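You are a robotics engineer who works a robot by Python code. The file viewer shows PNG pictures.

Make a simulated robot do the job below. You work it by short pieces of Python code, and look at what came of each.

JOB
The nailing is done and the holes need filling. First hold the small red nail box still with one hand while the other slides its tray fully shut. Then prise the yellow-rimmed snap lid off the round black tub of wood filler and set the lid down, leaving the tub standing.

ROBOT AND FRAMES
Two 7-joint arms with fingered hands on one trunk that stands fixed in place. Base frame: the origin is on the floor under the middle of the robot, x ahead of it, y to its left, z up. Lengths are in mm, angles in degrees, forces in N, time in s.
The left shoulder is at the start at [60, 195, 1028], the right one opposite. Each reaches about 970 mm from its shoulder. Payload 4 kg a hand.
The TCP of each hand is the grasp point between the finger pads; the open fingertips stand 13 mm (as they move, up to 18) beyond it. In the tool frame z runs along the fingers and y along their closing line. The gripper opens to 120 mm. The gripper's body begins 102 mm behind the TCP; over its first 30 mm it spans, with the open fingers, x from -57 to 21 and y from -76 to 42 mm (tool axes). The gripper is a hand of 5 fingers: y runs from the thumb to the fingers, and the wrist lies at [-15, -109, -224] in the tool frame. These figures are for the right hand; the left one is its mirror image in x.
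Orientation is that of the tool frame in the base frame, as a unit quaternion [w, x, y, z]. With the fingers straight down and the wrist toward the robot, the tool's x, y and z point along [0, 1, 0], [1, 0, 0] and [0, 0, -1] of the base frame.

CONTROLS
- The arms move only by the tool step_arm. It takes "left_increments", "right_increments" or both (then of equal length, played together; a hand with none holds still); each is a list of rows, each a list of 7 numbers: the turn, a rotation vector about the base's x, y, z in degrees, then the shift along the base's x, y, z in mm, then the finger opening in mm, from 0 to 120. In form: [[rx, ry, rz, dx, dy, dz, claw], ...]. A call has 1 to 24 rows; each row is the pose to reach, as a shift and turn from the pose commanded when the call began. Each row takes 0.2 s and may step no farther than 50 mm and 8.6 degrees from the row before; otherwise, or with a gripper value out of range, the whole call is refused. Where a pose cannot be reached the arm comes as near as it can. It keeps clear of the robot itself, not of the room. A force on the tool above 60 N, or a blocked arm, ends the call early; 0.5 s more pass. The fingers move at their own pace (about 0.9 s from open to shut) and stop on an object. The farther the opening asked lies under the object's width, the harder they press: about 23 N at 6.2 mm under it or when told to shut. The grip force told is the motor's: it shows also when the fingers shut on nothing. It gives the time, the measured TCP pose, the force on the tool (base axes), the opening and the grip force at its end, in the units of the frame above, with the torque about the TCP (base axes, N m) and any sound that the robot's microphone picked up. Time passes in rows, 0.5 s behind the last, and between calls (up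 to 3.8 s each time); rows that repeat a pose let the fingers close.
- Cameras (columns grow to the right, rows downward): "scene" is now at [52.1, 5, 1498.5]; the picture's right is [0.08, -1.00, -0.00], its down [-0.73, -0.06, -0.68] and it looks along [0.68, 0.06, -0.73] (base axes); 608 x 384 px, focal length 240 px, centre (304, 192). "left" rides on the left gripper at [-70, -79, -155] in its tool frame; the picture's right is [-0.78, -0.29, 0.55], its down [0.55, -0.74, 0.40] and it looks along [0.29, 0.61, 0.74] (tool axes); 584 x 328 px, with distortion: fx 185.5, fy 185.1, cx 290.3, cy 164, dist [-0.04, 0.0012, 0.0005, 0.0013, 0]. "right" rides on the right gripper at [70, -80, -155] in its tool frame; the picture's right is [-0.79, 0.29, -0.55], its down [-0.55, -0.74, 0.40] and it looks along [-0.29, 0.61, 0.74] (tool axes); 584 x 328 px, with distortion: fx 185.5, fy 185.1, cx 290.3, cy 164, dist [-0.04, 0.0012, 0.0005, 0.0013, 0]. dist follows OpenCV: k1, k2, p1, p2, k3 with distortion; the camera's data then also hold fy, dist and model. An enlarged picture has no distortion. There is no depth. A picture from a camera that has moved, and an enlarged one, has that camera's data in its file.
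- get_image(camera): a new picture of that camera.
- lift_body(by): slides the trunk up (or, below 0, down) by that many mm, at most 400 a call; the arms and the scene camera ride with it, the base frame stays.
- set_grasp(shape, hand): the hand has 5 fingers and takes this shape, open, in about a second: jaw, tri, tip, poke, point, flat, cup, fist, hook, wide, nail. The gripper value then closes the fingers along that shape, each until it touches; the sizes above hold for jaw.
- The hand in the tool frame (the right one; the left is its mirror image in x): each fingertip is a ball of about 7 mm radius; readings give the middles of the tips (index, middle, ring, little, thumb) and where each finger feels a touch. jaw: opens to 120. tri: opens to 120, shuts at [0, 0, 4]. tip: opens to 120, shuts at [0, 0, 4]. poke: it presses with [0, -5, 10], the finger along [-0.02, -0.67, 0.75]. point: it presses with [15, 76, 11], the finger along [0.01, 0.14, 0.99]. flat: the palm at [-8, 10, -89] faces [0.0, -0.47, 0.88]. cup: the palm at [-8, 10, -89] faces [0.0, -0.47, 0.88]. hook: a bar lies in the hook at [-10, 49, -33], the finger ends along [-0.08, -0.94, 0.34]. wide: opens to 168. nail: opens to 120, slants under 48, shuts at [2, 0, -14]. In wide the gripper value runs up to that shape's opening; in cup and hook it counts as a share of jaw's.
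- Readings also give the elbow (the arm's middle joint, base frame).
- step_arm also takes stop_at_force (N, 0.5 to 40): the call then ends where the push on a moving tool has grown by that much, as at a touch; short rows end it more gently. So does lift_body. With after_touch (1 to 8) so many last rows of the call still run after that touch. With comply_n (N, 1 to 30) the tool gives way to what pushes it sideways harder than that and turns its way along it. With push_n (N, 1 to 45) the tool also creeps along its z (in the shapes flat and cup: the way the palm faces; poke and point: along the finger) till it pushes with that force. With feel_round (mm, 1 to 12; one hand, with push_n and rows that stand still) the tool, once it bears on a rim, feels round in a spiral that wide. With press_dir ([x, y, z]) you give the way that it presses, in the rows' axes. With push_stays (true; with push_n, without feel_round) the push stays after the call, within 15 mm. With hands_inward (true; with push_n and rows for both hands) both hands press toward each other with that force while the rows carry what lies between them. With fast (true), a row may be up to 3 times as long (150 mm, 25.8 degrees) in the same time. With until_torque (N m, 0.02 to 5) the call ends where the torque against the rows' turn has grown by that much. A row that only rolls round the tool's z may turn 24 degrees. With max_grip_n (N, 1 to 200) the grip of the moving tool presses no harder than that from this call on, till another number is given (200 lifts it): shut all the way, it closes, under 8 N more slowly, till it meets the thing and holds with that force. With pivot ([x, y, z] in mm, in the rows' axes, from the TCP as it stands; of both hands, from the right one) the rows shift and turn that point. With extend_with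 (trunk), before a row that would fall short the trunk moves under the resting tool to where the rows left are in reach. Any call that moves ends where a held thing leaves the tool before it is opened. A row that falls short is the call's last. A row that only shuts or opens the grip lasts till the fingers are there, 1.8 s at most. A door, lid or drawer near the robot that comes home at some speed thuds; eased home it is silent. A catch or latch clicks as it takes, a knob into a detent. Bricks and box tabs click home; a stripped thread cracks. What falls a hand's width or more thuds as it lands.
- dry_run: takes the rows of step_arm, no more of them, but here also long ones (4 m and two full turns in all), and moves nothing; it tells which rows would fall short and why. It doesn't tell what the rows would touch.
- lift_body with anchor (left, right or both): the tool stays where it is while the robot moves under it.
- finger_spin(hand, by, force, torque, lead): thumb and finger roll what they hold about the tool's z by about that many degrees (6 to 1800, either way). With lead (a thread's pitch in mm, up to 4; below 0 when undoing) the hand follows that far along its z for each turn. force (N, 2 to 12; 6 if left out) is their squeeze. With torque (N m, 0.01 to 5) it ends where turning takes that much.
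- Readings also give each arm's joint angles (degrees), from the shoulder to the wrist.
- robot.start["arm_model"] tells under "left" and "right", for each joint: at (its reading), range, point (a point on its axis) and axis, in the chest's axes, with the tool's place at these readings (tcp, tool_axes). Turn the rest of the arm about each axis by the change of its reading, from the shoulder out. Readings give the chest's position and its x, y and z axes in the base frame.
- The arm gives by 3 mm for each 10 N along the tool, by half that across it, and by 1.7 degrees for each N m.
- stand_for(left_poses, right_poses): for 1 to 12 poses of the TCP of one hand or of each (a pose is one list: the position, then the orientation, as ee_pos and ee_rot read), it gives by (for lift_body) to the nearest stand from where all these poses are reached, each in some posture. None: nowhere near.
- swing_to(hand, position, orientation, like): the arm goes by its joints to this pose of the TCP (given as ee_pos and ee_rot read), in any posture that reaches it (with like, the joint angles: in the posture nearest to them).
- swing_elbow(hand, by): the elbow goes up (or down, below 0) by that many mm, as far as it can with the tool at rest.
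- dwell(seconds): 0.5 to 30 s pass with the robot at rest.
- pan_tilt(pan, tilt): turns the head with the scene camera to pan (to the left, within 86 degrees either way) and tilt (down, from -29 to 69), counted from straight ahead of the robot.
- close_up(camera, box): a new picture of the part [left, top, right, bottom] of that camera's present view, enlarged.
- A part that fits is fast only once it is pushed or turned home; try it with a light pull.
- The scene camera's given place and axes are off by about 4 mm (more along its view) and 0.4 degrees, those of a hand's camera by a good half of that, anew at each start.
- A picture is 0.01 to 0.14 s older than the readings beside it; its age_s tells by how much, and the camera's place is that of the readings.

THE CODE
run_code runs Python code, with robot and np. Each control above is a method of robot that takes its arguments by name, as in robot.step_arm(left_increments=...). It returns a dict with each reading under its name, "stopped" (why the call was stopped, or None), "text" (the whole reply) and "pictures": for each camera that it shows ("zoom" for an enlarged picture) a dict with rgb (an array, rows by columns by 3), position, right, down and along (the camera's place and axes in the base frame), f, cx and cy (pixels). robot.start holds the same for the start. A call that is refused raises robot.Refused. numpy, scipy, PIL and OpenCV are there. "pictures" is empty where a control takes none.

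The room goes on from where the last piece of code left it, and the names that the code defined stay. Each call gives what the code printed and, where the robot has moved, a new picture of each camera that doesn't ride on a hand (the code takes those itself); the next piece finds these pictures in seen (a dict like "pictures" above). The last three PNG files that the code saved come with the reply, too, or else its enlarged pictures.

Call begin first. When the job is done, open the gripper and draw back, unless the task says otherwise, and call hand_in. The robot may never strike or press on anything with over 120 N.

Request:
begin()

```text
The code runs in /workdir/runs/start0.
t: 0.0
left_ee_pos: [544.2, 22.2, 1045.1]
left_ee_rot: [0.0, 0.707, 0.707, 0.0]
left_ft_force: [0.1, 0.0, 0.7]
left_ft_torque: [-0.02, -0.03, -0.04]
left_finger_gap: 119.8
left_grasp_force: 0.0
left_shape: jaw
left_fingertips: [[-6.6, 66.9, 5.2], [11.2, 66.6, 5.4], [27.8, 67.4, -0.5], [43.2, 68.6, -18.0], [-0.2, -66.2, 2.1]]
left_joint angles: [-93.1, 52.3, -83.4, 103.8, 32.5, 38.9, 1.4]
left_elbow: [81.7, 1.5, 1325.2]
right_ee_pos: [505.5, -334.1, 1050.2]
right_ee_rot: [-0.002, 0.707, 0.708, 0.0]
right_ft_force: [-0.4, 0.1, 0.4]
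right_ft_torque: [0.0, -0.05, 0.02]
right_finger_gap: 119.6
right_grasp_force: 0.2
right_shape: jaw
right_fingertips: [[6.0, 66.9, 4.9], [-11.5, 66.6, 5.2], [-27.9, 68.4, 0.4], [-43.4, 68.9, -18.1], [-1.2, -67.3, 2.0]]
right_joint angles: [6.0, -8.7, 5.0, 120.9, -28.2, 32.2, 11.6]
right_elbow: [47.2, -312.0, 1361.3]
trunk travel left (down, up): [-450.0, 140.0]
chest position: [1.6, -1.7, 1029.4]
chest axes: [[1.0, 0.0, -0.0011], [0.0, 1.0, 0.0011], [0.0011, -0.0011, 1.0]]
head pan, tilt: [4.7, 46.8]
at 0 s; pictures: scene
```

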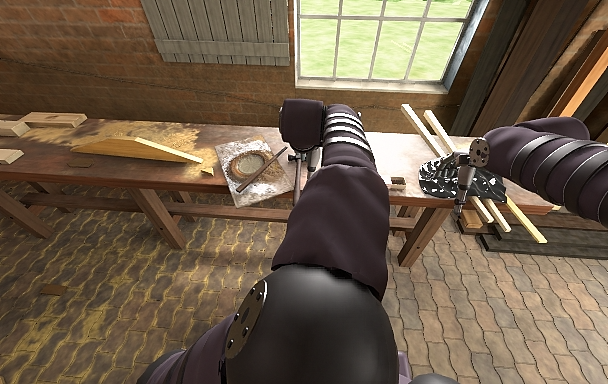

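```python
from PIL import Image
import json
print(robot.start.keys())
print(robot.start["arm_model"])
def save(p,name,scale=1):
    im=Image.fromarray(np.array(p['rgb']).astype(np.uint8))
    if scale!=1: im=im.resize((int(im.width*scale),int(im.height*scale)),Image.LANCZOS)
    im.save(name)
l=robot.get_image(camera='left'); r=robot.get_image(camera='right')
print(l['text'])
save(l['pictures']['left'],'l.png',2); save(r['pictures']['right'],'r.png',2)
z=robot.close_up(camera='scene',box=[200,90,520,250]); save(z['pictures']['zoom'],'z.png')
print({k:v for k,v in z['pictures']['zoom'].items() if k!='rgb'}, z['pictures']['zoom']['rgb'].shape)
```

```text
dict_keys(['stopped', 'text', 't', 'left_ee_pos', 'left_ee_rot', 'left_ft_force', 'left_ft_torque', 'left_finger_gap', 'left_grasp_force', 'left_shape', 'left_fingertips', 'left_joint angles', 'left_elbow', 'right_ee_pos', 'right_ee_rot', 'right_ft_force', 'right_ft_torque', 'right_finger_gap', 'right_grasp_force', 'right_shape', 'right_fingertips', 'right_joint angles', 'right_elbow', 'trunk travel left (down, up)', 'chest position', 'chest axes', 'head pan, tilt', 'pictures', 'arm_model'])
{'left': {'at': [-93.13, 52.33, -83.38, 103.81, 32.48, 38.87, 1.42], 'range': [[-129.0, 129.0], [-84.0, 118.0], [-147.0, 147.0], [2.0, 147.0], [-164.0, 164.0], [-115.0, 115.0], [-172.0, 172.0]], 'point': [[59.1, 138.6, -155.9], [58.9, 195.8, 0.1], [54.2, 139.6, 89.5], [80.6, 2.8, 296.5], [197.6, -20.0, 299.6], [432.3, 40.8, 242.2], [474.5, 40.7, 186.3]], 'axis': [[-0.001, 0.344, 0.939], [0.9985, -0.0513, 0.0199], [0.0441, 0.532, -0.8456], [0.1476, 0.8336, 0.5322], [-0.9701, 0.0171, 0.2423], [0.0209, 0.9997, 0.0134], [-0.6034, 0.0019, 0.7975]], 'slides': [False, False, False, False, False, False, False], 'tcp': [541.3, 25.3, 18.7], 'tool_axes':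 [[0.0013, 1.0, -0.0015], [1.0, -0.0012, 0.002], [0.002, -0.0015, -1.0]]}, 'right': {'at': [6.01, -8.74, 4.99, 120.89, -28.2, 32.16, 11.64], 'range': [[-129.0, 129.0], [-84.0, 118.0], [-147.0, 147.0], [2.0, 147.0], [-164.0, 164.0], [-115.0, 115.0], [-172.0, 172.0]], 'point': [[59.1, -136.7, -155.6], [58.9, -193.5, 0.6], [42.8, -227.6, 99.3], [42.5, -309.8, 334.8], [161.5, -309.3, 326.8], [394.8, -346.8, 247.8], [437.0, -346.8, 192.0]], 'axis': [[0.001, 0.3418, -0.9398], [0.1043, 0.9346, 0.3401], [-0.1522, -0.3229, 0.9341], [0.0184, 0.944, 0.3293], [0.9262, 0.108, -0.3613], [-0.1618, 0.9792, -0.122], [0.6027, 0.0002, -0.798]], 'slides': [False, False, False, False, False, False, False], 'tcp': [503.6, -331.8, 24.3], 'tool_axes': [[-0.0009, 1.0, -0.0005], [1.0, 0.0009, 0.0011], [0.0011, -0.0005, -1.0]]}}
taken
{'position': array([  52.1,    5. , 1498.5]), 'right': array([ 0.0821, -0.9966, -0.0012]), 'down': array([-0.7275, -0.0591, -0.6835]), 'along': array([ 0.6811,  0.057 , -0.7299]), 'f': 455.9, 'cx': 197.6, 'cy': 233.8, 'age_s': 0.037} (384, 608, 3)
at 0 s; pictures: l.png, r.png, z.png
```

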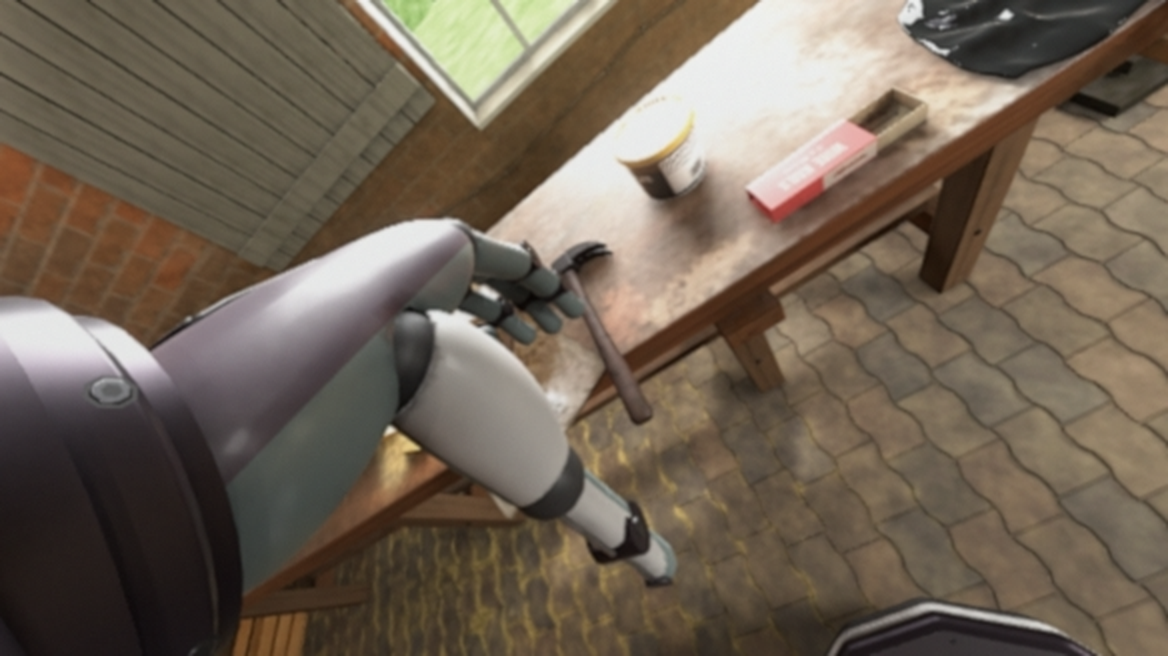

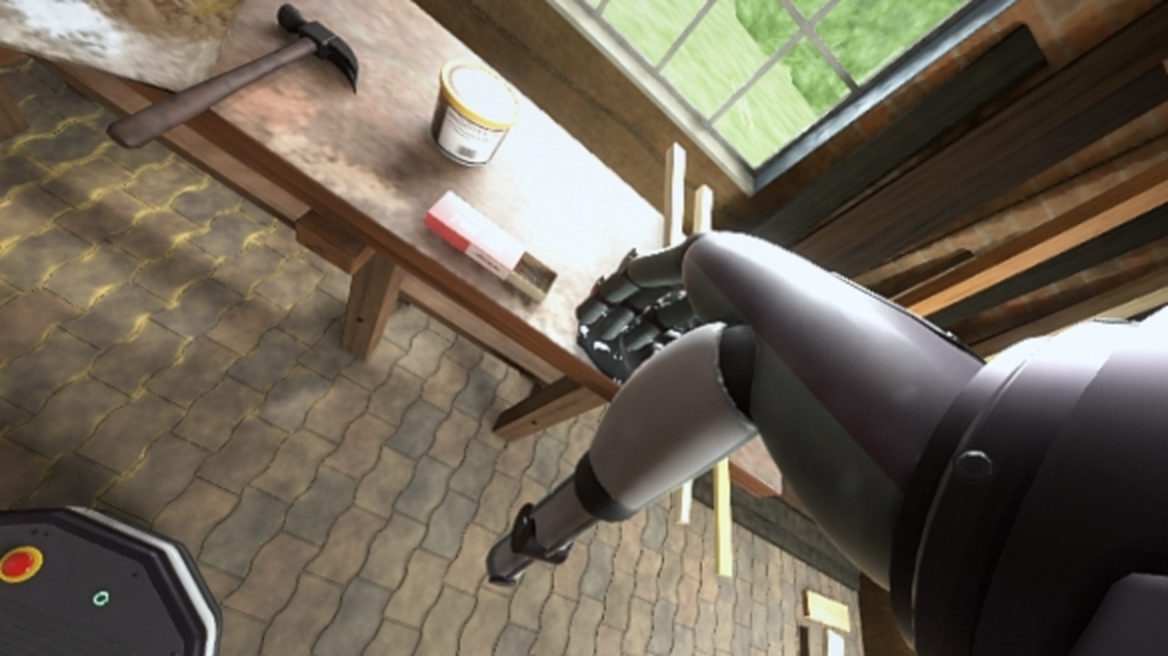

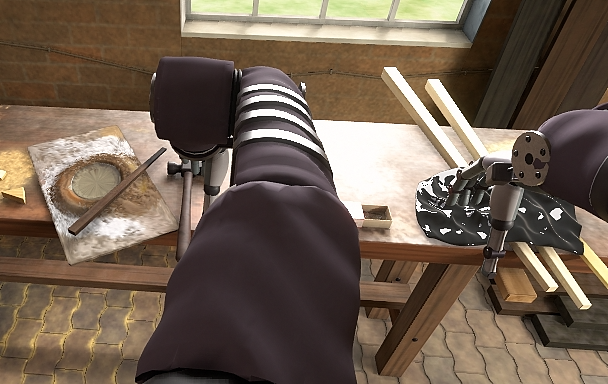

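```python
import cv2
from scipy.spatial.transform import Rotation as Rot
def ray(p,u,v):
    if 'dist' in p and p['dist'] is not None:
        K=np.array([[p['f'],0,p['cx']],[0,p.get('fy',p['f']),p['cy']],[0,0,1.]])
        x,y=cv2.undistortPoints(np.array([[[u,v]]],float),K,np.array(p['dist'],float))[0,0]
    else:
        x=(u-p['cx'])/p['f']; y=(v-p['cy'])/p['f']
    d=np.array(p['along'])+x*np.array(p['right'])+y*np.array(p['down'])
    return np.array(p['position'],float), d/np.linalg.norm(d)
def onz(p,u,v,z):
    o,d=ray(p,u,v); return o+d*(z-o[2])/d[2]
def tri(*obs):
    A=np.zeros((3,3));b=np.zeros(3);rs=[]
    for p,u,v in obs:
        o,d=ray(p,u,v); M=np.eye(3)-np.outer(d,d); A+=M;b+=M@o; rs.append((o,M))
    X=np.linalg.solve(A,b)
    return X.round(1),[round(float(np.linalg.norm(M@(X-o))),1) for o,M in rs]
def proj(p,X):
    d=np.array(X,float)-np.array(p['position']); z=d@np.array(p['along']); x=d@np.array(p['right'])/z; y=d@np.array(p['down'])/z
    if 'dist' in p and p['dist'] is not None:
        k1,k2,p1,p2,k3=p['dist']; r2=x*x+y*y; f=1+k1*r2+k2*r2*r2+k3*r2**3
        x,y=x*f+2*p1*x*y+p2*(r2+2*x*x), y*f+p1*(r2+2*y*y)+2*p2*x*y
    return np.array([p['cx']+p['f']*x,p['cy']+p.get('fy',p['f'])*y])
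def zoom(cam,box,name=None,scale=2):
    z=robot.close_up(camera=cam,box=[int(b) for b in box])['pictures']['zoom']
    if name: save(z,name,scale)
    return z
print({k:v for k,v in l['pictures']['left'].items() if k!='rgb'})
zl=zoom('left',[295,30,475,130],'zl.png'); zr=zoom('right',[140,20,380,160],'zr.png')
for z in (zl,zr): print({k:v for k,v in z.items() if k!='rgb'}, z['rgb'].shape)
```

```text
{'position': array([ 464.5,  -48.1, 1202.2]), 'right': array([-0.2913, -0.785 , -0.5468]), 'down': array([-0.7349,  0.5495, -0.3973]), 'along': array([ 0.6124,  0.2861, -0.737 ]), 'f': 185.5, 'cx': 290.3, 'cy': 164.0, 'fy': 185.1, 'dist': array([-0.04  ,  0.0012,  0.0005,  0.0013,  0.    ]), 'model': 'radial', 'age_s': 0.03}
{'position': array([ 464.5,  -48.1, 1202.2]), 'right': array([-0.2913, -0.785 , -0.5468]), 'down': array([-0.7349,  0.5495, -0.3973]), 'along': array([ 0.6124,  0.2861, -0.737 ]), 'f': 555.0, 'cx': -9.4, 'cy': 429.2, 'age_s': 0.03} (327, 584, 3)
{'position': array([ 425.6, -264.2, 1204.8]), 'right': array([ 0.2917, -0.7853,  0.5461]), 'down': array([-0.7348, -0.5495, -0.3977]), 'along': array([ 0.6124, -0.2852, -0.7373]), 'f': 407.0, 'cx': 365.5, 'cy': 336.0, 'age_s': 0.048} (327, 584, 3)
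at 0 s; pictures: zl.png, zr.png
```

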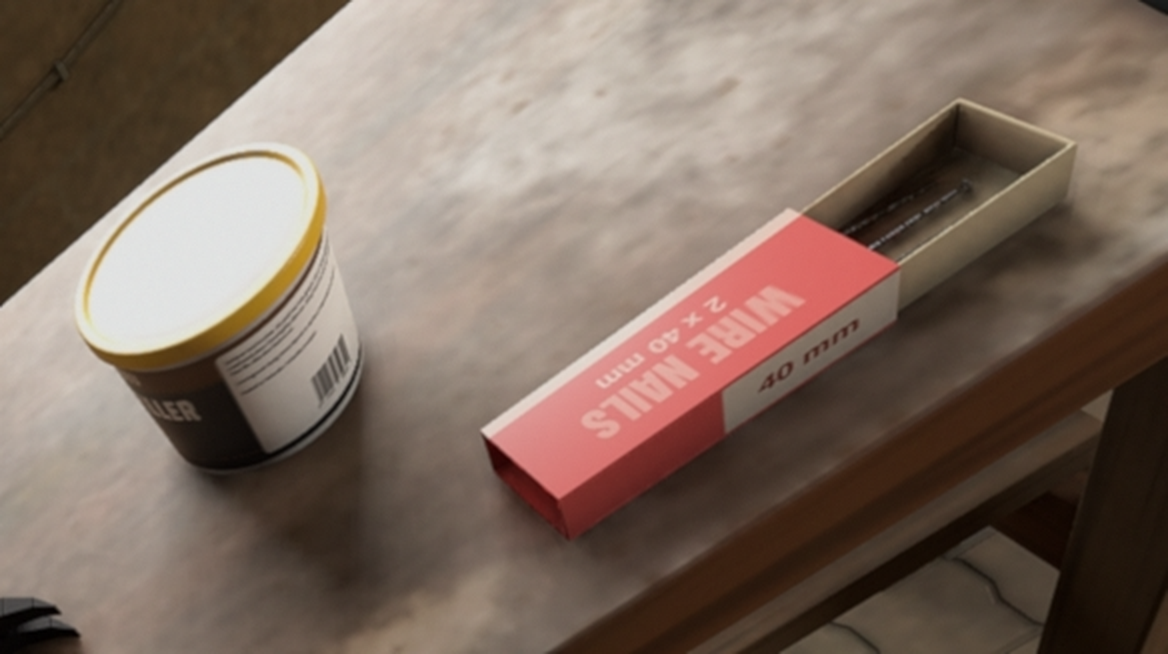

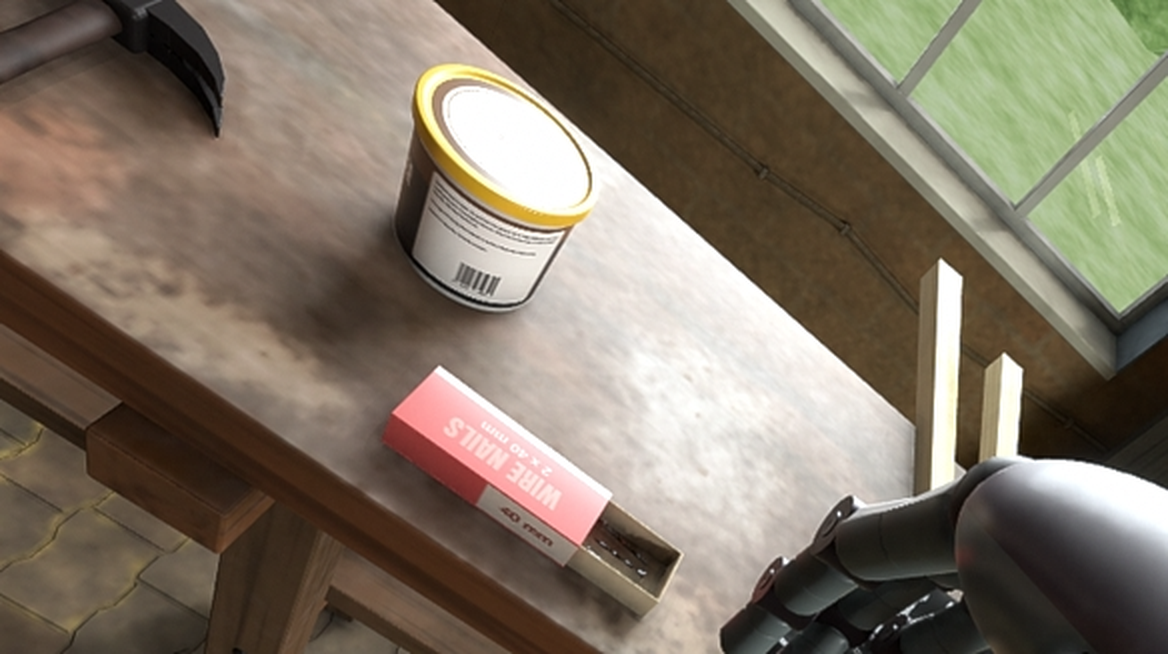

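```python
def T(a,b): return tri((zl,a[0]/2,a[1]/2),(zr,b[0]/2,b[1]/2))
pts={'sl_near_left_top':((561,499),(391,413)),'sl_far_left_top':((482,432),(440,366)),'sl_far_right_top':((790,208),(612,494)),'sl_near_right_top':((901,266),(579,545)),
'sl_near_left_bot':((570,540),(383,441)),'sl_near_right_bot':((897,320),(564,567)),'tray_far_top':((958,98),(685,553)),'tray_near_top':((1077,143),(657,602)),'tray_near_bot':((1066,198),(641,618))}
for k,(a,b) in pts.items(): print(k,T(a,b))
print('lid',T((202,245),(505,138)))
zl2=zoom('left',[295,40,385,110],'zl2.png'); zr2=zoom('right',[205,25,275,90],'zr2.png')
```

```text
sl_near_left_top (array([ 743.8, -169.5,  840.3]), [2.6, 2.6])
sl_far_left_top (array([ 795.5, -169.5,  838.6]), [2.2, 2.2])
sl_far_right_top (array([ 793. , -289.6,  841.3]), [2.7, 2.7])
sl_near_right_top (array([ 742.9, -289.2,  841.7]), [2.3, 2.3])
sl_near_left_bot (array([ 746.2, -169.9,  813.5]), [2.4, 2.4])
sl_near_right_bot (array([ 744.1, -290.5,  816.1]), [2.5, 2.5])
tray_far_top (array([ 793. , -347.9,  837.2]), [2.3, 2.3])
tray_near_top (array([ 744.5, -345.8,  839.5]), [3.0, 3.0])
tray_near_bot (array([ 744.6, -346.1,  818.2]), [3.0, 3.0])
lid (array([ 901.2, -127.2,  913.7]), [3.1, 3.1])
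at 0 s; pictures: zl2.png, zr2.png
```

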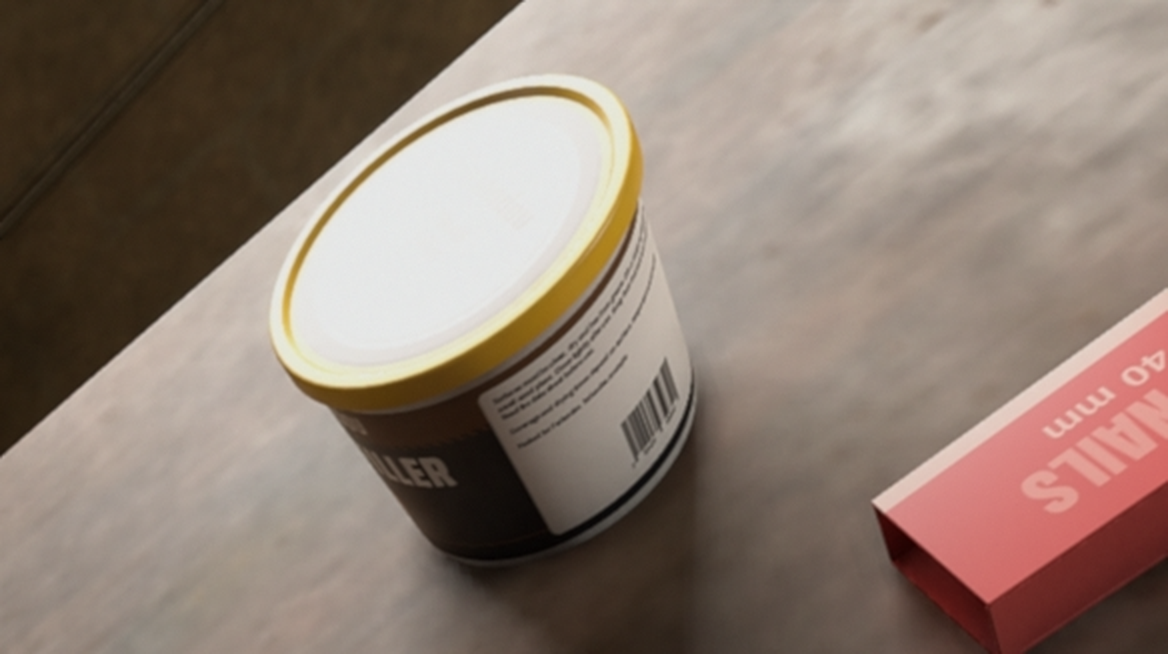

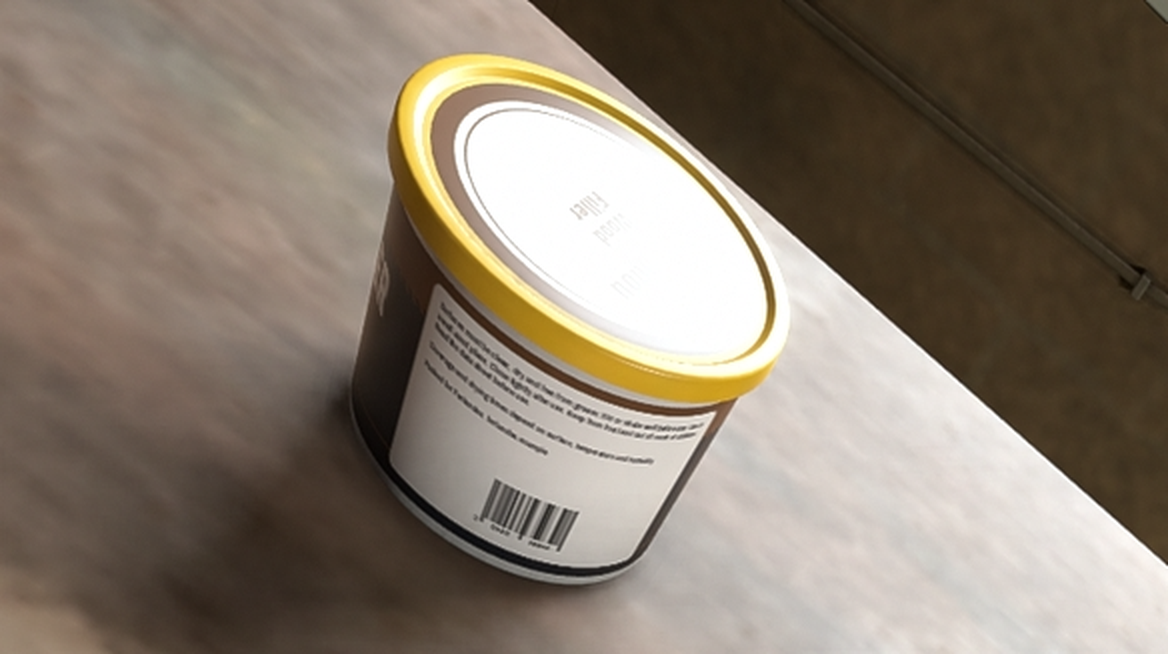

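```python
from scipy.optimize import least_squares
def circ(c,r,n=200):
    a=np.linspace(0,2*np.pi,n); return np.stack([c[0]+r*np.cos(a),c[1]+r*np.sin(a),np.full(n,c[2])],1)
def fitc(obs,x0):
    def res(x):
        out=[]
        for p,pts in obs:
            for u,v in pts:
                X=onz(p,u/2,v/2,x[2]); out.append(np.hypot(X[0]-x[0],X[1]-x[1])-x[3])
        return out
    s=least_squares(res,x0); return s.x.round(1),np.round(s.fun,1)
inner_l=[(292,300),(310,245),(370,180),(450,122),(530,97),(590,105),(612,150),(580,235),(500,310),(400,360),(330,365)]
inner_r=[(430,125),(450,90),(500,82),(580,105),(680,175),(750,265),(766,320),(740,362),(680,366),(580,325),(480,235)]
print(fitc([(zl2,inner_l),(zr2,inner_r)],[901,-127,912,48]))
low_l=[(300,388),(350,412),(430,402),(520,355),(590,285),(632,215)]
low_r=[(395,180),(430,245),(500,315),(590,372),(680,401),(740,397)]
print(fitc([(zl2,low_l),(zr2,low_r)],[901,-127,905,55]))
bot_l=[(440,552),(480,568),(540,560),(620,515),(680,450),(698,400)]
bot_r=[(352,410),(375,470),(430,530),(510,575),(580,586),(630,572)]
print(fitc([(zl2,bot_l),(zr2,bot_r)],[901,-127,815,45]))
```

```text
(array([ 925.5, -127.7,  900. ,   49. ]), array([  4.2,   6.8,   4.5,   5. ,   3.5,   2.5,  -0.4,  -3.8,  -7. ,
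        -5.3,  -0.9,   2.9,   1.6,  -1.5,  -5.4, -10.1,  -8.1,  -3.1,
         1.9,   4.3,   5.1,   3.3]))
(array([ 926.8, -125.8,  889.9,   55.1]), array([ 0.2, -2.5, -3.8, -3.9, -4.1, -1.6,  4. ,  4.1,  3.1,  2.2,  1.5,
        0.9]))
(array([ 925.1, -126.5,  810.4,   46.9]), array([-0. , -1.9, -4.3, -6. , -3.2, -0.3,  3.1,  3.6,  4.1,  3.4,  1.4,
        0.1]))
at 0 s; pictures: none, as the robot has not moved
```

```python
AM=robot.start['arm_model']
S=dict(robot.start)
def upd(r):
    for k,v in r.items():
        if k not in('pictures',): S[k]=v
    return r
def q2R(q): return Rot.from_quat([q[1],q[2],q[3],q[0]]).as_matrix()
def R2q(R):
    x,y,z,w=Rot.from_matrix(R).as_quat(); return [float(w),float(x),float(y),float(z)]
def fk(h,q,chest=None):
    m=AM[h]; R=np.eye(3); t=np.zeros(3); pts=[]
    for i in range(7):
        p=np.array(m['point'][i]); a=np.array(m['axis'][i]); a=a/np.linalg.norm(a)
        pts.append(R@p+t)
        Ri=cv2.Rodrigues(a*np.radians(q[i]-m['at'][i]))[0]
        t=R@(p-Ri@p)+t; R=R@Ri
    c=np.array(S['chest position'] if chest is None else chest)
    return R@np.array(m['tcp'])+t+c, R@np.array(m['tool_axes']).T, np.array(pts)+c
def ik(h,P,Rm,q0=None,chest=None,w=0.02):
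    m=AM[h]; rg=np.array(m['range']); q0=np.array(S[h+'_joint angles'] if q0 is None else q0,float)
    q0=np.clip(q0,rg[:,0]+2.1,rg[:,1]-2.1)
    def res(q):
        p,R,_=fk(h,q,chest)
        return np.r_[p-P,np.degrees(cv2.Rodrigues(R@Rm.T)[0].ravel())*4,w*(q-q0)]
    s=least_squares(res,q0,bounds=(rg[:,0]+2,rg[:,1]-2),max_nfev=60)
    return s.x.round(1),round(float(np.linalg.norm(s.fun[:3])),1),round(float(np.linalg.norm(s.fun[3:6])/4),1)
for h in('left','right'):
    p,R,pts=fk(h,S[h+'_joint angles']); print(h,p,R.round(2),pts.round())
    p,R,pts=fk(h,[0,0,0,0,0,0,0]); print(h,'zero',p,R.round(2),pts.round())
Rdown=np.array([[0,1,0],[1,0,0],[0,0,-1.]]).T
def RR(yaw=0,pitch=0,roll=0):
    # pitch: fingers tilt forward (about base -y); roll about base x; then yaw about z
    return Rot.from_euler('z',yaw,degrees=True).as_matrix()@Rot.from_euler('x',roll,degrees=True).as_matrix()@Rot.from_euler('y',-pitch,degrees=True).as_matrix()@Rdown
print(RR(0,30,0))
qn=[-6,-8.7,-5,120,28,32,-11]
for pitch in (0,10,20,30):
  for roll in (0,-20,-35):
    print(pitch,roll,ik('left',np.array([769,-205,830]),RR(0,pitch,roll),qn))
```

```text
left [ 542.94863338   23.88848624 1048.17023176] [[ 0.  1.  0.]
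 [ 1. -0. -0.]
 [-0.  0. -1.]] [[ 6.100e+01  1.370e+02  8.740e+02]
 [ 6.000e+01  1.940e+02  1.030e+03]
 [ 5.600e+01  1.380e+02  1.119e+03]
 [ 8.200e+01  1.000e+00  1.326e+03]
 [ 1.990e+02 -2.100e+01  1.329e+03]
 [ 4.340e+02  3.900e+01  1.272e+03]
 [ 4.760e+02  3.900e+01  1.216e+03]]
left zero [ 107.51015463  567.60713554 1904.51819297] [[ 0.   -0.8   0.6 ]
 [ 0.94  0.21  0.27]
 [-0.34  0.56  0.75]] [[  61.  137.  874.]
 [  60.  194. 1030.]
 [  60.  230. 1129.]
 [  98.  315. 1360.]
 [  60.  354. 1467.]
 [  60.  498. 1670.]
 [  60.  522. 1736.]]
right [ 505.08079908 -333.29062819 1053.29683937] [[-0.  1. -0.]
 [ 1.  0. -0.]
 [-0. -0. -1.]] [[  61. -138.  874.]
 [  60. -195. 1030.]
 [  44. -229. 1129.]
 [  44. -312. 1364.]
 [ 163. -311. 1356.]
 [ 397. -348. 1277.]
 [ 439. -348. 1221.]]
right zero [ 107.29496493 -566.71307481 1905.6870885 ] [[-0.   -0.8   0.6 ]
 [ 0.94 -0.21 -0.27]
 [ 0.34  0.56  0.75]] [[  61. -138.  874.]
 [  60. -195. 1030.]
 [  60. -231. 1129.]
 [  98. -316. 1361.]
 [  60. -354. 1467.]
 [  60. -497. 1671.]
 [  60. -521. 1737.]]
[[ 0.         0.8660254  0.5      ]
 [ 1.         0.         0.       ]
 [ 0.         0.5       -0.8660254]]
0 0 (array([ -29.2,   90.5,  -19.3,   11.1,  162. ,  -55.8, -146.1]), 0.8, 0.2)
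0 -20 (array([-42.2,  78.9, -27.2,  48.9,   5.2,  24.8,  39.3]), 0.0, 0.0)
0 -35 (array([-34.4,  73.1, -16. ,  55. ,  20.5,  14.6,  21.9]), 0.0, 0.0)
10 0 (array([ -21.9,   81.6,   27.9,   34.1,   94.7,  -50.6, -120.3]), 0.1, 0.0)
10 -20 (array([ -13.7,   73.6,   25.7,   50.7,   96.7,  -32.2, -103.2]), 0.0, 0.0)
10 -35 (array([-41.4,  72.9, -24.3,  62.3,  36.9,   1.9,  13.6]), 0.0, 0.0)
20 0 (array([-26.5,  76.1,  15.2,  46.8,  86.3, -44.1, -98.9]), 0.0, 0.0)
20 -20 (array([-25.7,  69.6,   6.8,  58.8,  81.6, -27.3, -70.2]), 0.0, 0.0)
20 -35 (array([-33.8,  69. ,  -8.5,  66.1,  56. , -16.4, -18.9]), 0.0, 0.0)
30 0 (array([-33.6,  74.8,   3.8,  54.9,  74.4, -42.8, -76.3]), 0.0, 0.0)
30 -20 (array([-34.9,  71.1,  -3. ,  64.3,  63.1, -33.6, -41. ]), 0.0, 0.0)
30 -35 (array([-31.9,  70.1,  -0.4,  70.7,  44.4, -34.6, -12.1]), 0.0, 0.0)
at 0 s; pictures: none, as the robot has not moved
```

```python
P=np.array([540,230,1060.]); Rm=RR(0,0,0)
q,e1,e2=ik('left',P,Rm,qn); print(q,e1,e2,fk('left',q)[2][3])
r=upd(robot.swing_to(hand='left',position=P.tolist(),orientation=R2q(Rm),like=q.tolist())); print(r['text'])
r=upd(robot.pan_tilt(pan=-12,tilt=42)); 
sc=robot.get_image(camera='scene')['pictures']['scene']
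zs=zoom('scene',[224,130,384,230],'zs.png')
```

```text
[ -7.7  -2.8   5.3 121.7 -44.6  34.7  37.8] 0.0 0.0 [  79.78409861  309.91485523 1363.84870187]
t: 4.7
left_ee_pos: [540.4, 229.7, 1059.7]
left_ee_rot: [0.0, 0.707, 0.707, -0.003]
left_ft_force: [0.7, -0.1, 0.1]
left_ft_torque: [-0.01, -0.01, -0.03]
left_finger_gap: 119.8
left_grasp_force: 0.1
left_shape: jaw
left_fingertips: [[-6.6, 66.9, 5.2], [11.2, 66.6, 5.4], [27.8, 67.4, -0.5], [43.2, 68.6, -18.0], [-0.2, -66.2, 2.1]]
left_joint angles: [-7.1, -2.9, 6.2, 121.0, -43.4, 35.3, 36.8]
left_elbow: [80.0, 308.8, 1363.2]
right_ee_pos: [506.1, -335.0, 1050.4]
right_ee_rot: [-0.002, 0.707, 0.707, 0.0]
right_ft_force: [-0.2, 0.3, 0.4]
right_ft_torque: [-0.01, 0.01, -0.02]
right_finger_gap: 119.6
right_grasp_force: 0.0
right_shape: jaw
right_fingertips: [[6.0, 66.9, 4.9], [-11.5, 66.6, 5.2], [-27.9, 68.4, 0.4], [-43.4, 68.9, -18.1], [-1.2, -67.3, 2.0]]
right_joint angles: [6.0, -8.7, 4.9, 120.7, -28.0, 32.3, 11.4]
right_elbow: [47.2, -312.0, 1361.3]
trunk travel left (down, up): [-450.0, 140.0]
chest position: [1.1, 0.1, 1026.8]
chest axes: [[1.0, 0.0, -0.001], [0.0, 1.0, 0.0002], [0.001, -0.0002, 1.0]]
head pan, tilt: [4.7, 46.8]
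at 6 s; pictures: scene, zs.png
```

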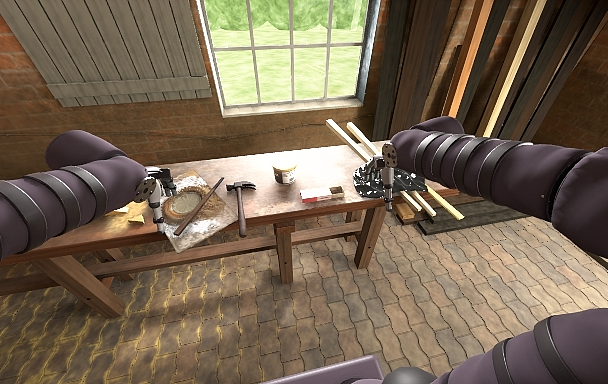

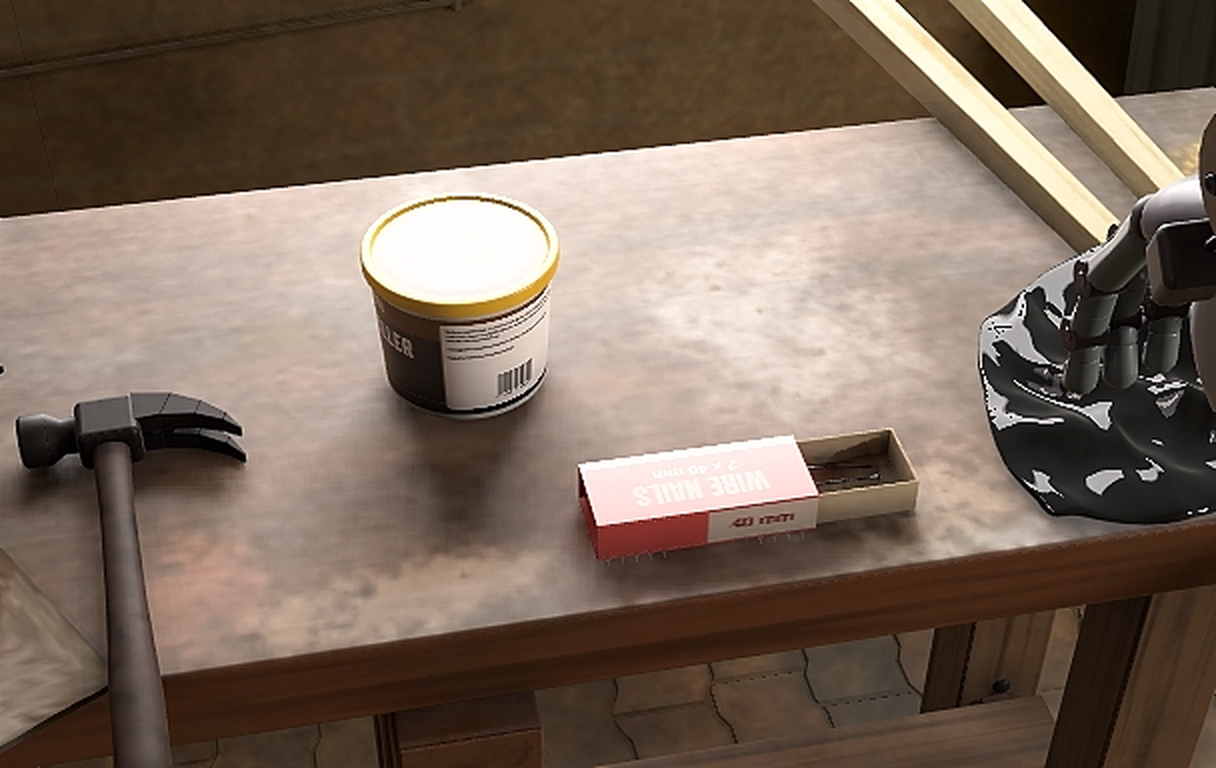

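```python
sp={'sl_near_left_top':(597,527),'sl_far_left_top':(579,464),'sl_far_right_top':(793,435),'sl_near_right_top':(818,495),'sl_near_left_bot':(599,560),'sl_near_right_bot':(816,529),'tray_far_top':(893,428),'tray_near_top':(919,481),'tray_near_bot':(914,511)}
for k,(a,b) in pts.items():
    c=sp[k]; print(k,tri((zl,a[0]/2,a[1]/2),(zr,b[0]/2,b[1]/2),(zs,c[0]/2,c[1]/2)), onz(zs,c[0]/2,c[1]/2,840 if 'top' in k else 814).round())
for n,(u,v) in dict(e1=(170,675),e2=(1200,527),b1=(0,217),b2=(930,118),sheet=(980,350),sheet2=(1050,515),claw=(245,460),head=(18,440),handle=(135,700),stick=(1100,245)).items(): print(n,onz(zs,u/2,v/2,814).round())
low_s=[(362,268),(380,295),(420,314),(470,318),(520,306),(552,280)]
print(fitc([(zl2,low_l),(zr2,low_r),(zs,low_s)],[901,-127,905,55]))
in_s=[(372,252),(390,218),(430,200),(475,197),(520,208),(548,242),(525,280),(465,294),(400,283)]
print(fitc([(zl2,inner_l),(zr2,inner_r),(zs,in_s)],[901,-127,905,55]))
bot_s=[(390,388),(420,410),(470,419),(520,408),(545,385)]
print(fitc([(zl2,bot_l),(zr2,bot_r),(zs,bot_s)],[901,-127,815,45]))
```

```text
Traceback (most recent call last):
  File "code7", line 3, in <module>
    for k,(a,b) in pts.items():
                   ^^^^^^^^^
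AttributeError: 'numpy.ndarray' object has no attribute 'items'. Did you mean: 'item'?
at 6 s; pictures: none, as the robot has not moved
```

```python
bp={'sl_near_left_top':((561,499),(391,413)),'sl_far_left_top':((482,432),(440,366)),'sl_far_right_top':((790,208),(612,494)),'sl_near_right_top':((901,266),(579,545)),
'sl_near_left_bot':((570,540),(383,441)),'sl_near_right_bot':((897,320),(564,567)),'tray_far_top':((958,98),(685,553)),'tray_near_top':((1077,143),(657,602)),'tray_near_bot':((1066,198),(641,618))}
for k,(a,b) in bp.items():
    c=sp[k]; print(k,tri((zl,a[0]/2,a[1]/2),(zr,b[0]/2,b[1]/2),(zs,c[0]/2,c[1]/2)), onz(zs,c[0]/2,c[1]/2,840 if 'top' in k else 814).round())
for n,(u,v) in dict(e1=(170,675),e2=(1200,527),b1=(0,217),b2=(930,118),sheet=(980,350),sheet2=(1050,515),claw=(245,460),head=(18,440),handle=(135,700),stick=(1100,245)).items(): print(n,onz(zs,u/2,v/2,814).round())
low_s=[(362,268),(380,295),(420,314),(470,318),(520,306),(552,280)]
print(fitc([(zl2,low_l),(zr2,low_r),(zs,low_s)],[901,-127,905,55]))
in_s=[(372,252),(390,218),(430,200),(475,197),(520,208),(548,242),(525,280),(465,294),(400,283)]
print(fitc([(zl2,inner_l),(zr2,inner_r),(zs,in_s)],[901,-127,905,55]))
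bot_s=[(390,388),(420,410),(470,419),(520,408),(545,385)]
print(fitc([(zl2,bot_l),(zr2,bot_r),(zs,bot_s)],[901,-127,815,45]))
```

```text
sl_near_left_top (array([ 749.3, -166.2,  832. ]), [6.9, 1.7, 7.2]) [ 738. -157.  840.]
sl_far_left_top (array([ 801.4, -166.4,  831.3]), [6.1, 1.6, 6.7]) [ 789. -158.  840.]
sl_far_right_top (array([ 794.2, -287.2,  838.2]), [5.5, 2.7, 6.5]) [ 788. -280.  840.]
sl_near_right_top (array([ 744.3, -286.9,  837.8]), [5.5, 2.4, 6.9]) [ 738. -279.  840.]
sl_near_left_bot (array([ 751.7, -167. ,  804.7]), [6.5, 1.3, 6.6]) [ 739. -159.  814.]
sl_near_right_bot (array([ 746. , -288.4,  811. ]), [6.0, 2.2, 7.2]) [ 738. -280.  814.]
tray_far_top (array([ 792.4, -345.2,  835.4]), [5.0, 2.6, 6.4]) [ 782. -336.  840.]
tray_near_top (array([ 744.4, -343.5,  837.3]), [5.4, 2.7, 6.0]) [ 737. -336.  840.]
tray_near_bot (array([ 745. , -343.9,  815. ]), [5.9, 2.6, 6.7]) [ 741. -337.  814.]
e1 [704.  70. 814.]
e2 [ 696. -487.  814.]
b1 [1144.  168.  814.]
b2 [1135. -486.  814.]
sheet [ 870. -424.  814.]
sheet2 [ 722. -410.  814.]
claw [861.  23. 814.]
head [906. 150. 814.]
handle [690.  88. 814.]
stick [ 959. -542.  814.]
(array([ 934.8, -122.1,  884.2,   57. ]), array([-5.7, -8.3, -7.9, -5.4, -3.1,  1.3,  1.6,  1.8,  1.1,  0.9,  1. ,
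        0.9,  6.5,  6. ,  5.6,  4.2,  1.8, -2.2]))
(array([ 933.8, -124.2,  894.4,   50.3]), array([ 0.1,  4.4,  4.4,  7.3,  7.4,  7. ,  3.6, -1.8, -8.1, -9.5, -6.2,
        1.3,  0.2, -2.5, -5.9, -9.7, -7.4, -2.5,  2.1,  4. ,  4.1,  1.7,
        8.6,  5.7,  1.3, -3.8, -6.8, -6.5, -0.6,  1.4,  6.5]))
(array([ 935.1, -123.3,  802.2,   49. ]), array([-6. , -7.2, -7.8, -6.4, -0.9,  3.2,  1.5,  2. ,  2.6,  2.1,  0.3,
       -0.7,  8.6,  6.1,  3.8,  1.4, -2.5]))
at 6 s; pictures: none, as the robot has not moved
```

```python
def pos(h): return np.array(S[h+'_ee_pos'],float)
def rot(h): return q2R(S[h+'_ee_rot'])
G={'left':120.,'right':120.}
def rv(R): return np.degrees(Rot.from_matrix(R).as_rotvec())
def brief(r):
    print('t',r.get('t'),'stopped:',r.get('stopped'))
    for h in('left','right'):
        print(' ',h,r[h+'_ee_pos'],r[h+'_ee_rot'],'F',r[h+'_ft_force'],'T',r[h+'_ft_torque'],'gap',r[h+'_finger_gap'],'gf',r[h+'_grasp_force'],'q',r[h+'_joint angles'],'el',r[h+'_elbow'])
    known=('t:','left_ee','right_ee','left_ft_f','right_ft_f','left_ft_t','right_ft_t','left_finger_gap','right_finger_gap','left_grasp_f','right_grasp_f','left_shape','right_shape','left_joint','right_joint','left_elbow','right_elbow','trunk travel','chest axes','head pan','left_fingertips','right_fingertips')
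    for ln in r['text'].split('\n'):
        if not ln.startswith(known) or 'mean' in ln: print('  >',ln)
def rows_for(h,P=None,Rm=None,g=None,n=None,smm=30,sdeg=6):
    d=np.zeros(3) if P is None else np.array(P,float)-pos(h)
    w=np.zeros(3) if Rm is None else rv(Rm@rot(h).T)
    if n is None: n=max(1,int(np.ceil(max(np.linalg.norm(d)/smm,np.linalg.norm(w)/sdeg))))
    g=G[h] if g is None else g
    return [list(map(float,np.r_[w*(i+1)/n,d*(i+1)/n,g])) for i in range(n)]
def mv(h,P=None,Rm=None,g=None,n=None,smm=30,sdeg=6,hold=0,quiet=False,**kw):
    rows=rows_for(h,P,Rm,g,n,smm,sdeg); rows+= [rows[-1]]*hold
    assert len(rows)<=24,len(rows)
    if g is not None: G[h]=g
    r=upd(robot.step_arm(**{h+'_increments':rows},**kw))
    if not quiet: brief(r)
    return r
def rel(h,d=(0,0,0),w=(0,0,0),g=None,n=1,hold=0,quiet=False,**kw):
    if g is not None: G[h]=g
    rows=[list(map(float,np.r_[np.array(w)*(i+1)/n,np.array(d)*(i+1)/n,G[h]])) for i in range(n)]; rows+=[rows[-1]]*hold
    r=upd(robot.step_arm(**{h+'_increments':rows},**kw))
    if not quiet: brief(r)
    return r
def dry(h,P=None,Rm=None,g=None,n=None,smm=30,sdeg=6):
    r=robot.dry_run(**{h+'_increments':rows_for(h,P,Rm,g,n,smm,sdeg)}); print(r['text']); return r
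def tips(h): return (rot(h)@np.array(S[h+'_fingertips']).T).T+pos(h)
def cam(c,name=None,scale=2):
    p=robot.get_image(camera=c)['pictures'][c]
    if name: save(p,name,scale)
    return p
def zoomat(c,X,half,name=None,scale=2):
    p=cam(c); u,v=proj(p,X); H,W=p['rgb'].shape[:2]; hh=half*H/W
    u=min(max(u,half),W-half); v=min(max(v,hh),H-hh)
    z=zoom(c,[round(u-half),round(v-hh),round(u+half),round(v+hh)],name,scale); z['cam']=c
    if c!='scene': z['tcp']=pos(c); z['R']=rot(c)
    return z
RL=RR(0,0,-22)
dry('left',[765,-195,950],RL)
```

```text
every row is in reach
left fingertips at the last pose, as now bent (base frame): [[832.0, -202.0, 948.0], [832.0, -186.0, 942.0], [833.0, -169.0, 940.0], [833.0, -148.0, 951.0], [698.0, -196.0, 948.0]]
at 6 s; pictures: scene
```

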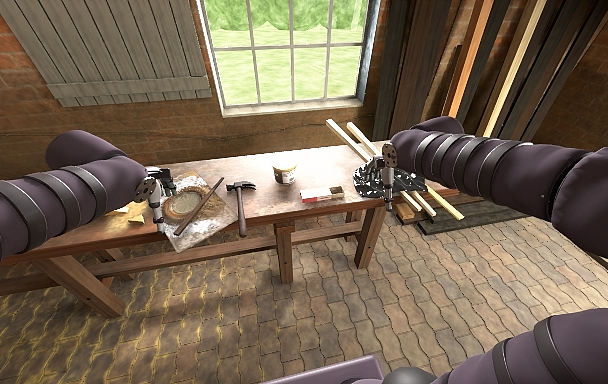

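```python
BOX=np.array([769,-255,830.]); TUB=np.array([920,-127,870.])
mv('left',[740,-20,990],RL,g=90)
a1=zoomat('left',BOX,70,'a1.png'); a2=zoomat('left',TUB,60,'a2.png')
mv('left',[760,-190,950],RL)
b0=cam('left','b0.png')
```

```text
t 8.8 stopped: None
  left [742.5, -19.7, 987.5] [0.136, 0.695, 0.694, -0.131] F [0.2, 0.3, -0.4] T [-0.01, 0.0, -0.01] gap 89.0 gf 0.0 q [-13.3, 39.6, 11.3, 85.1, -44.4, 25.5, 55.7] el [306.2, 217.6, 1284.2]
  right [505.8, -335.3, 1050.3] [-0.002, 0.707, 0.708, 0.0] F [-0.2, -1.1, 0.4] T [-0.01, 0.0, 0.01] gap 119.6 gf 0.2 q [6.0, -8.9, 4.9, 120.9, -28.0, 32.3, 11.4] el [42.8, -310.9, 1361.4]
  > left joints allow a turn about the tool's z of: [90.0, -80.0]
  > chest position: [2.5, -0.8, 1026.4]
t 11.3 stopped: None
  left [759.4, -188.9, 950.6] [0.135, 0.694, 0.694, -0.135] F [0.5, -0.6, 0.3] T [0.01, 0.01, -0.02] gap 89.0 gf 0.1 q [-27.2, 59.0, 8.7, 64.9, -49.5, 31.1, 67.7] el [341.3, 100.1, 1222.0]
  right [505.4, -335.3, 1050.3] [-0.003, 0.707, 0.708, 0.001] F [0.5, 0.1, -0.1] T [-0.02, -0.02, -0.02] gap 119.6 gf 0.1 q [6.0, -8.9, 4.9, 120.9, -28.0, 32.3, 11.4] el [42.8, -310.9, 1361.4]
  > left joints allow a turn about the tool's z of: [70.0, -40.0]
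  > chest position: [1.5, -1.8, 1026.7]
at 11 s; pictures: scene, a1.png, a2.png, b0.png
```

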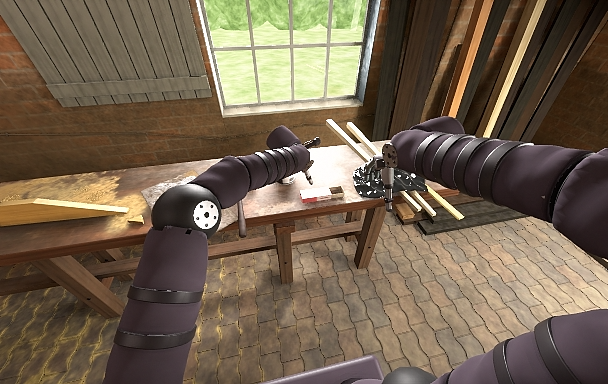

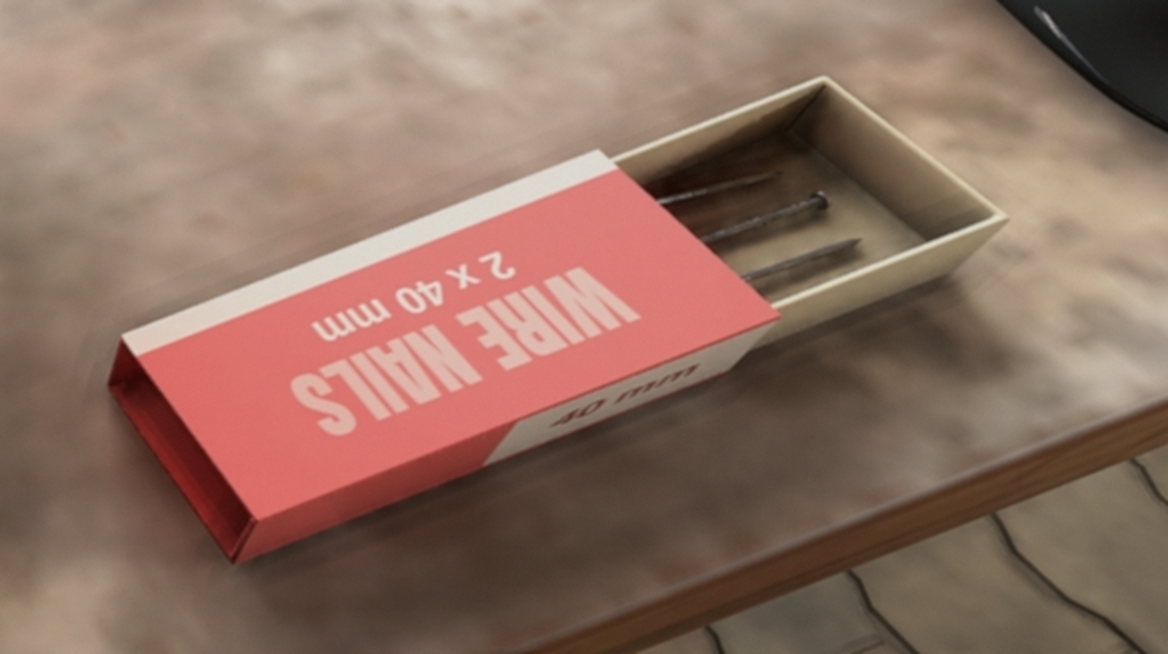

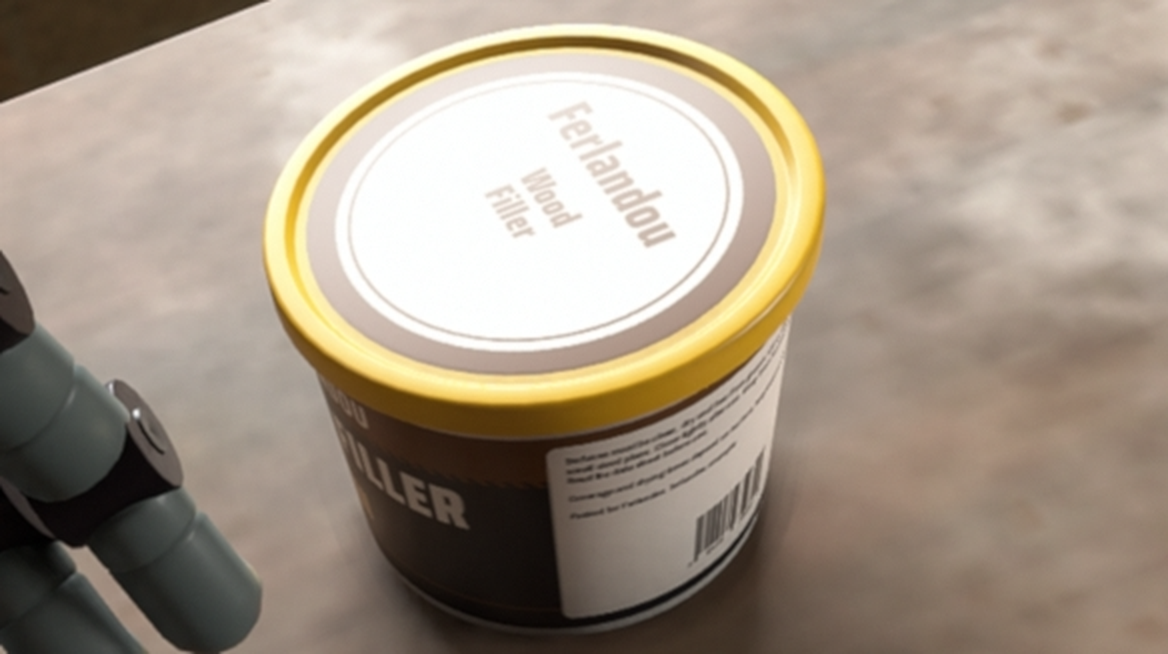

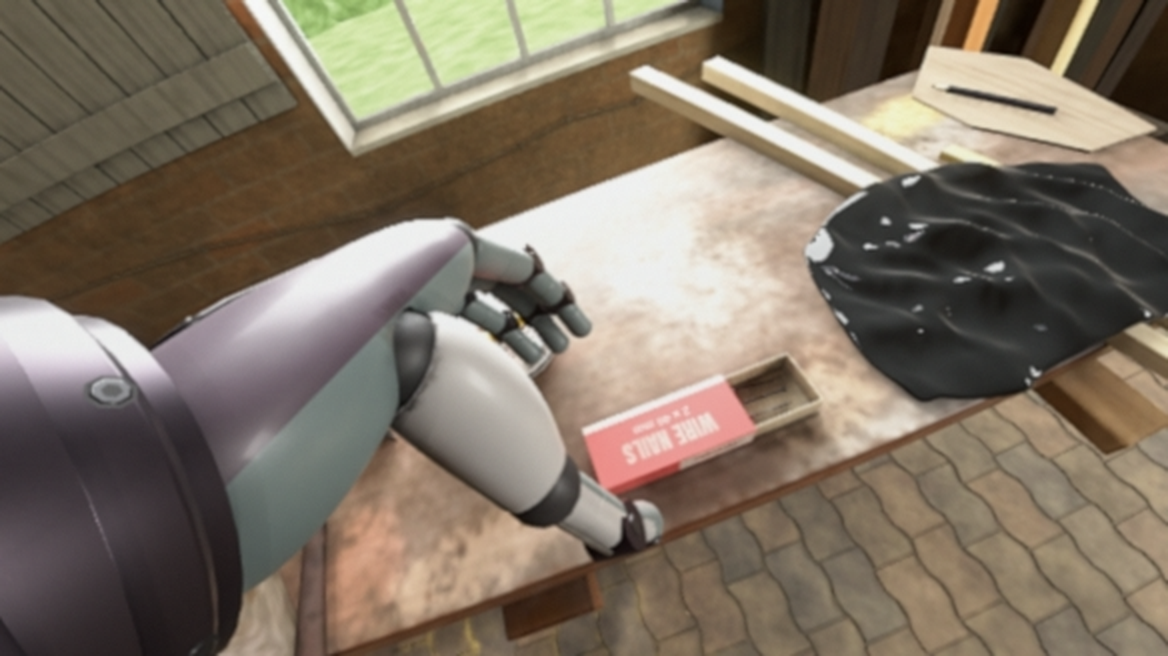

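```python
b1=zoomat('left',BOX,75,'b1.png')
RRt=RR(0,10,15)
mv('right',[720,-400,980],RRt)
c1=zoomat('right',BOX,70,'c1.png'); c2=zoomat('right',TUB,50,'c2.png')
```

```text
t 14.2 stopped: None
  left [759.5, -188.8, 950.8] [0.135, 0.694, 0.694, -0.135] F [0.0, -0.7, 0.1] T [-0.01, 0.04, 0.01] gap 89.0 gf 0.1 q [-27.2, 58.8, 8.7, 65.1, -49.5, 31.1, 67.8] el [340.6, 107.3, 1221.4]
  right [719.7, -398.1, 980.7] [-0.028, 0.707, 0.69, 0.153] F [0.8, 0.2, 0.0] T [0.02, -0.02, -0.05] gap 119.7 gf 0.1 q [21.7, 27.1, 9.9, 78.5, 5.7, 27.8, -20.9] el [241.6, -359.9, 1283.3]
  > right joints allow a turn about the tool's z of: [120.0, -70.0]
  > chest position: [2.9, -1.4, 1026.6]
at 14 s; pictures: scene, b1.png, c1.png, c2.png
```

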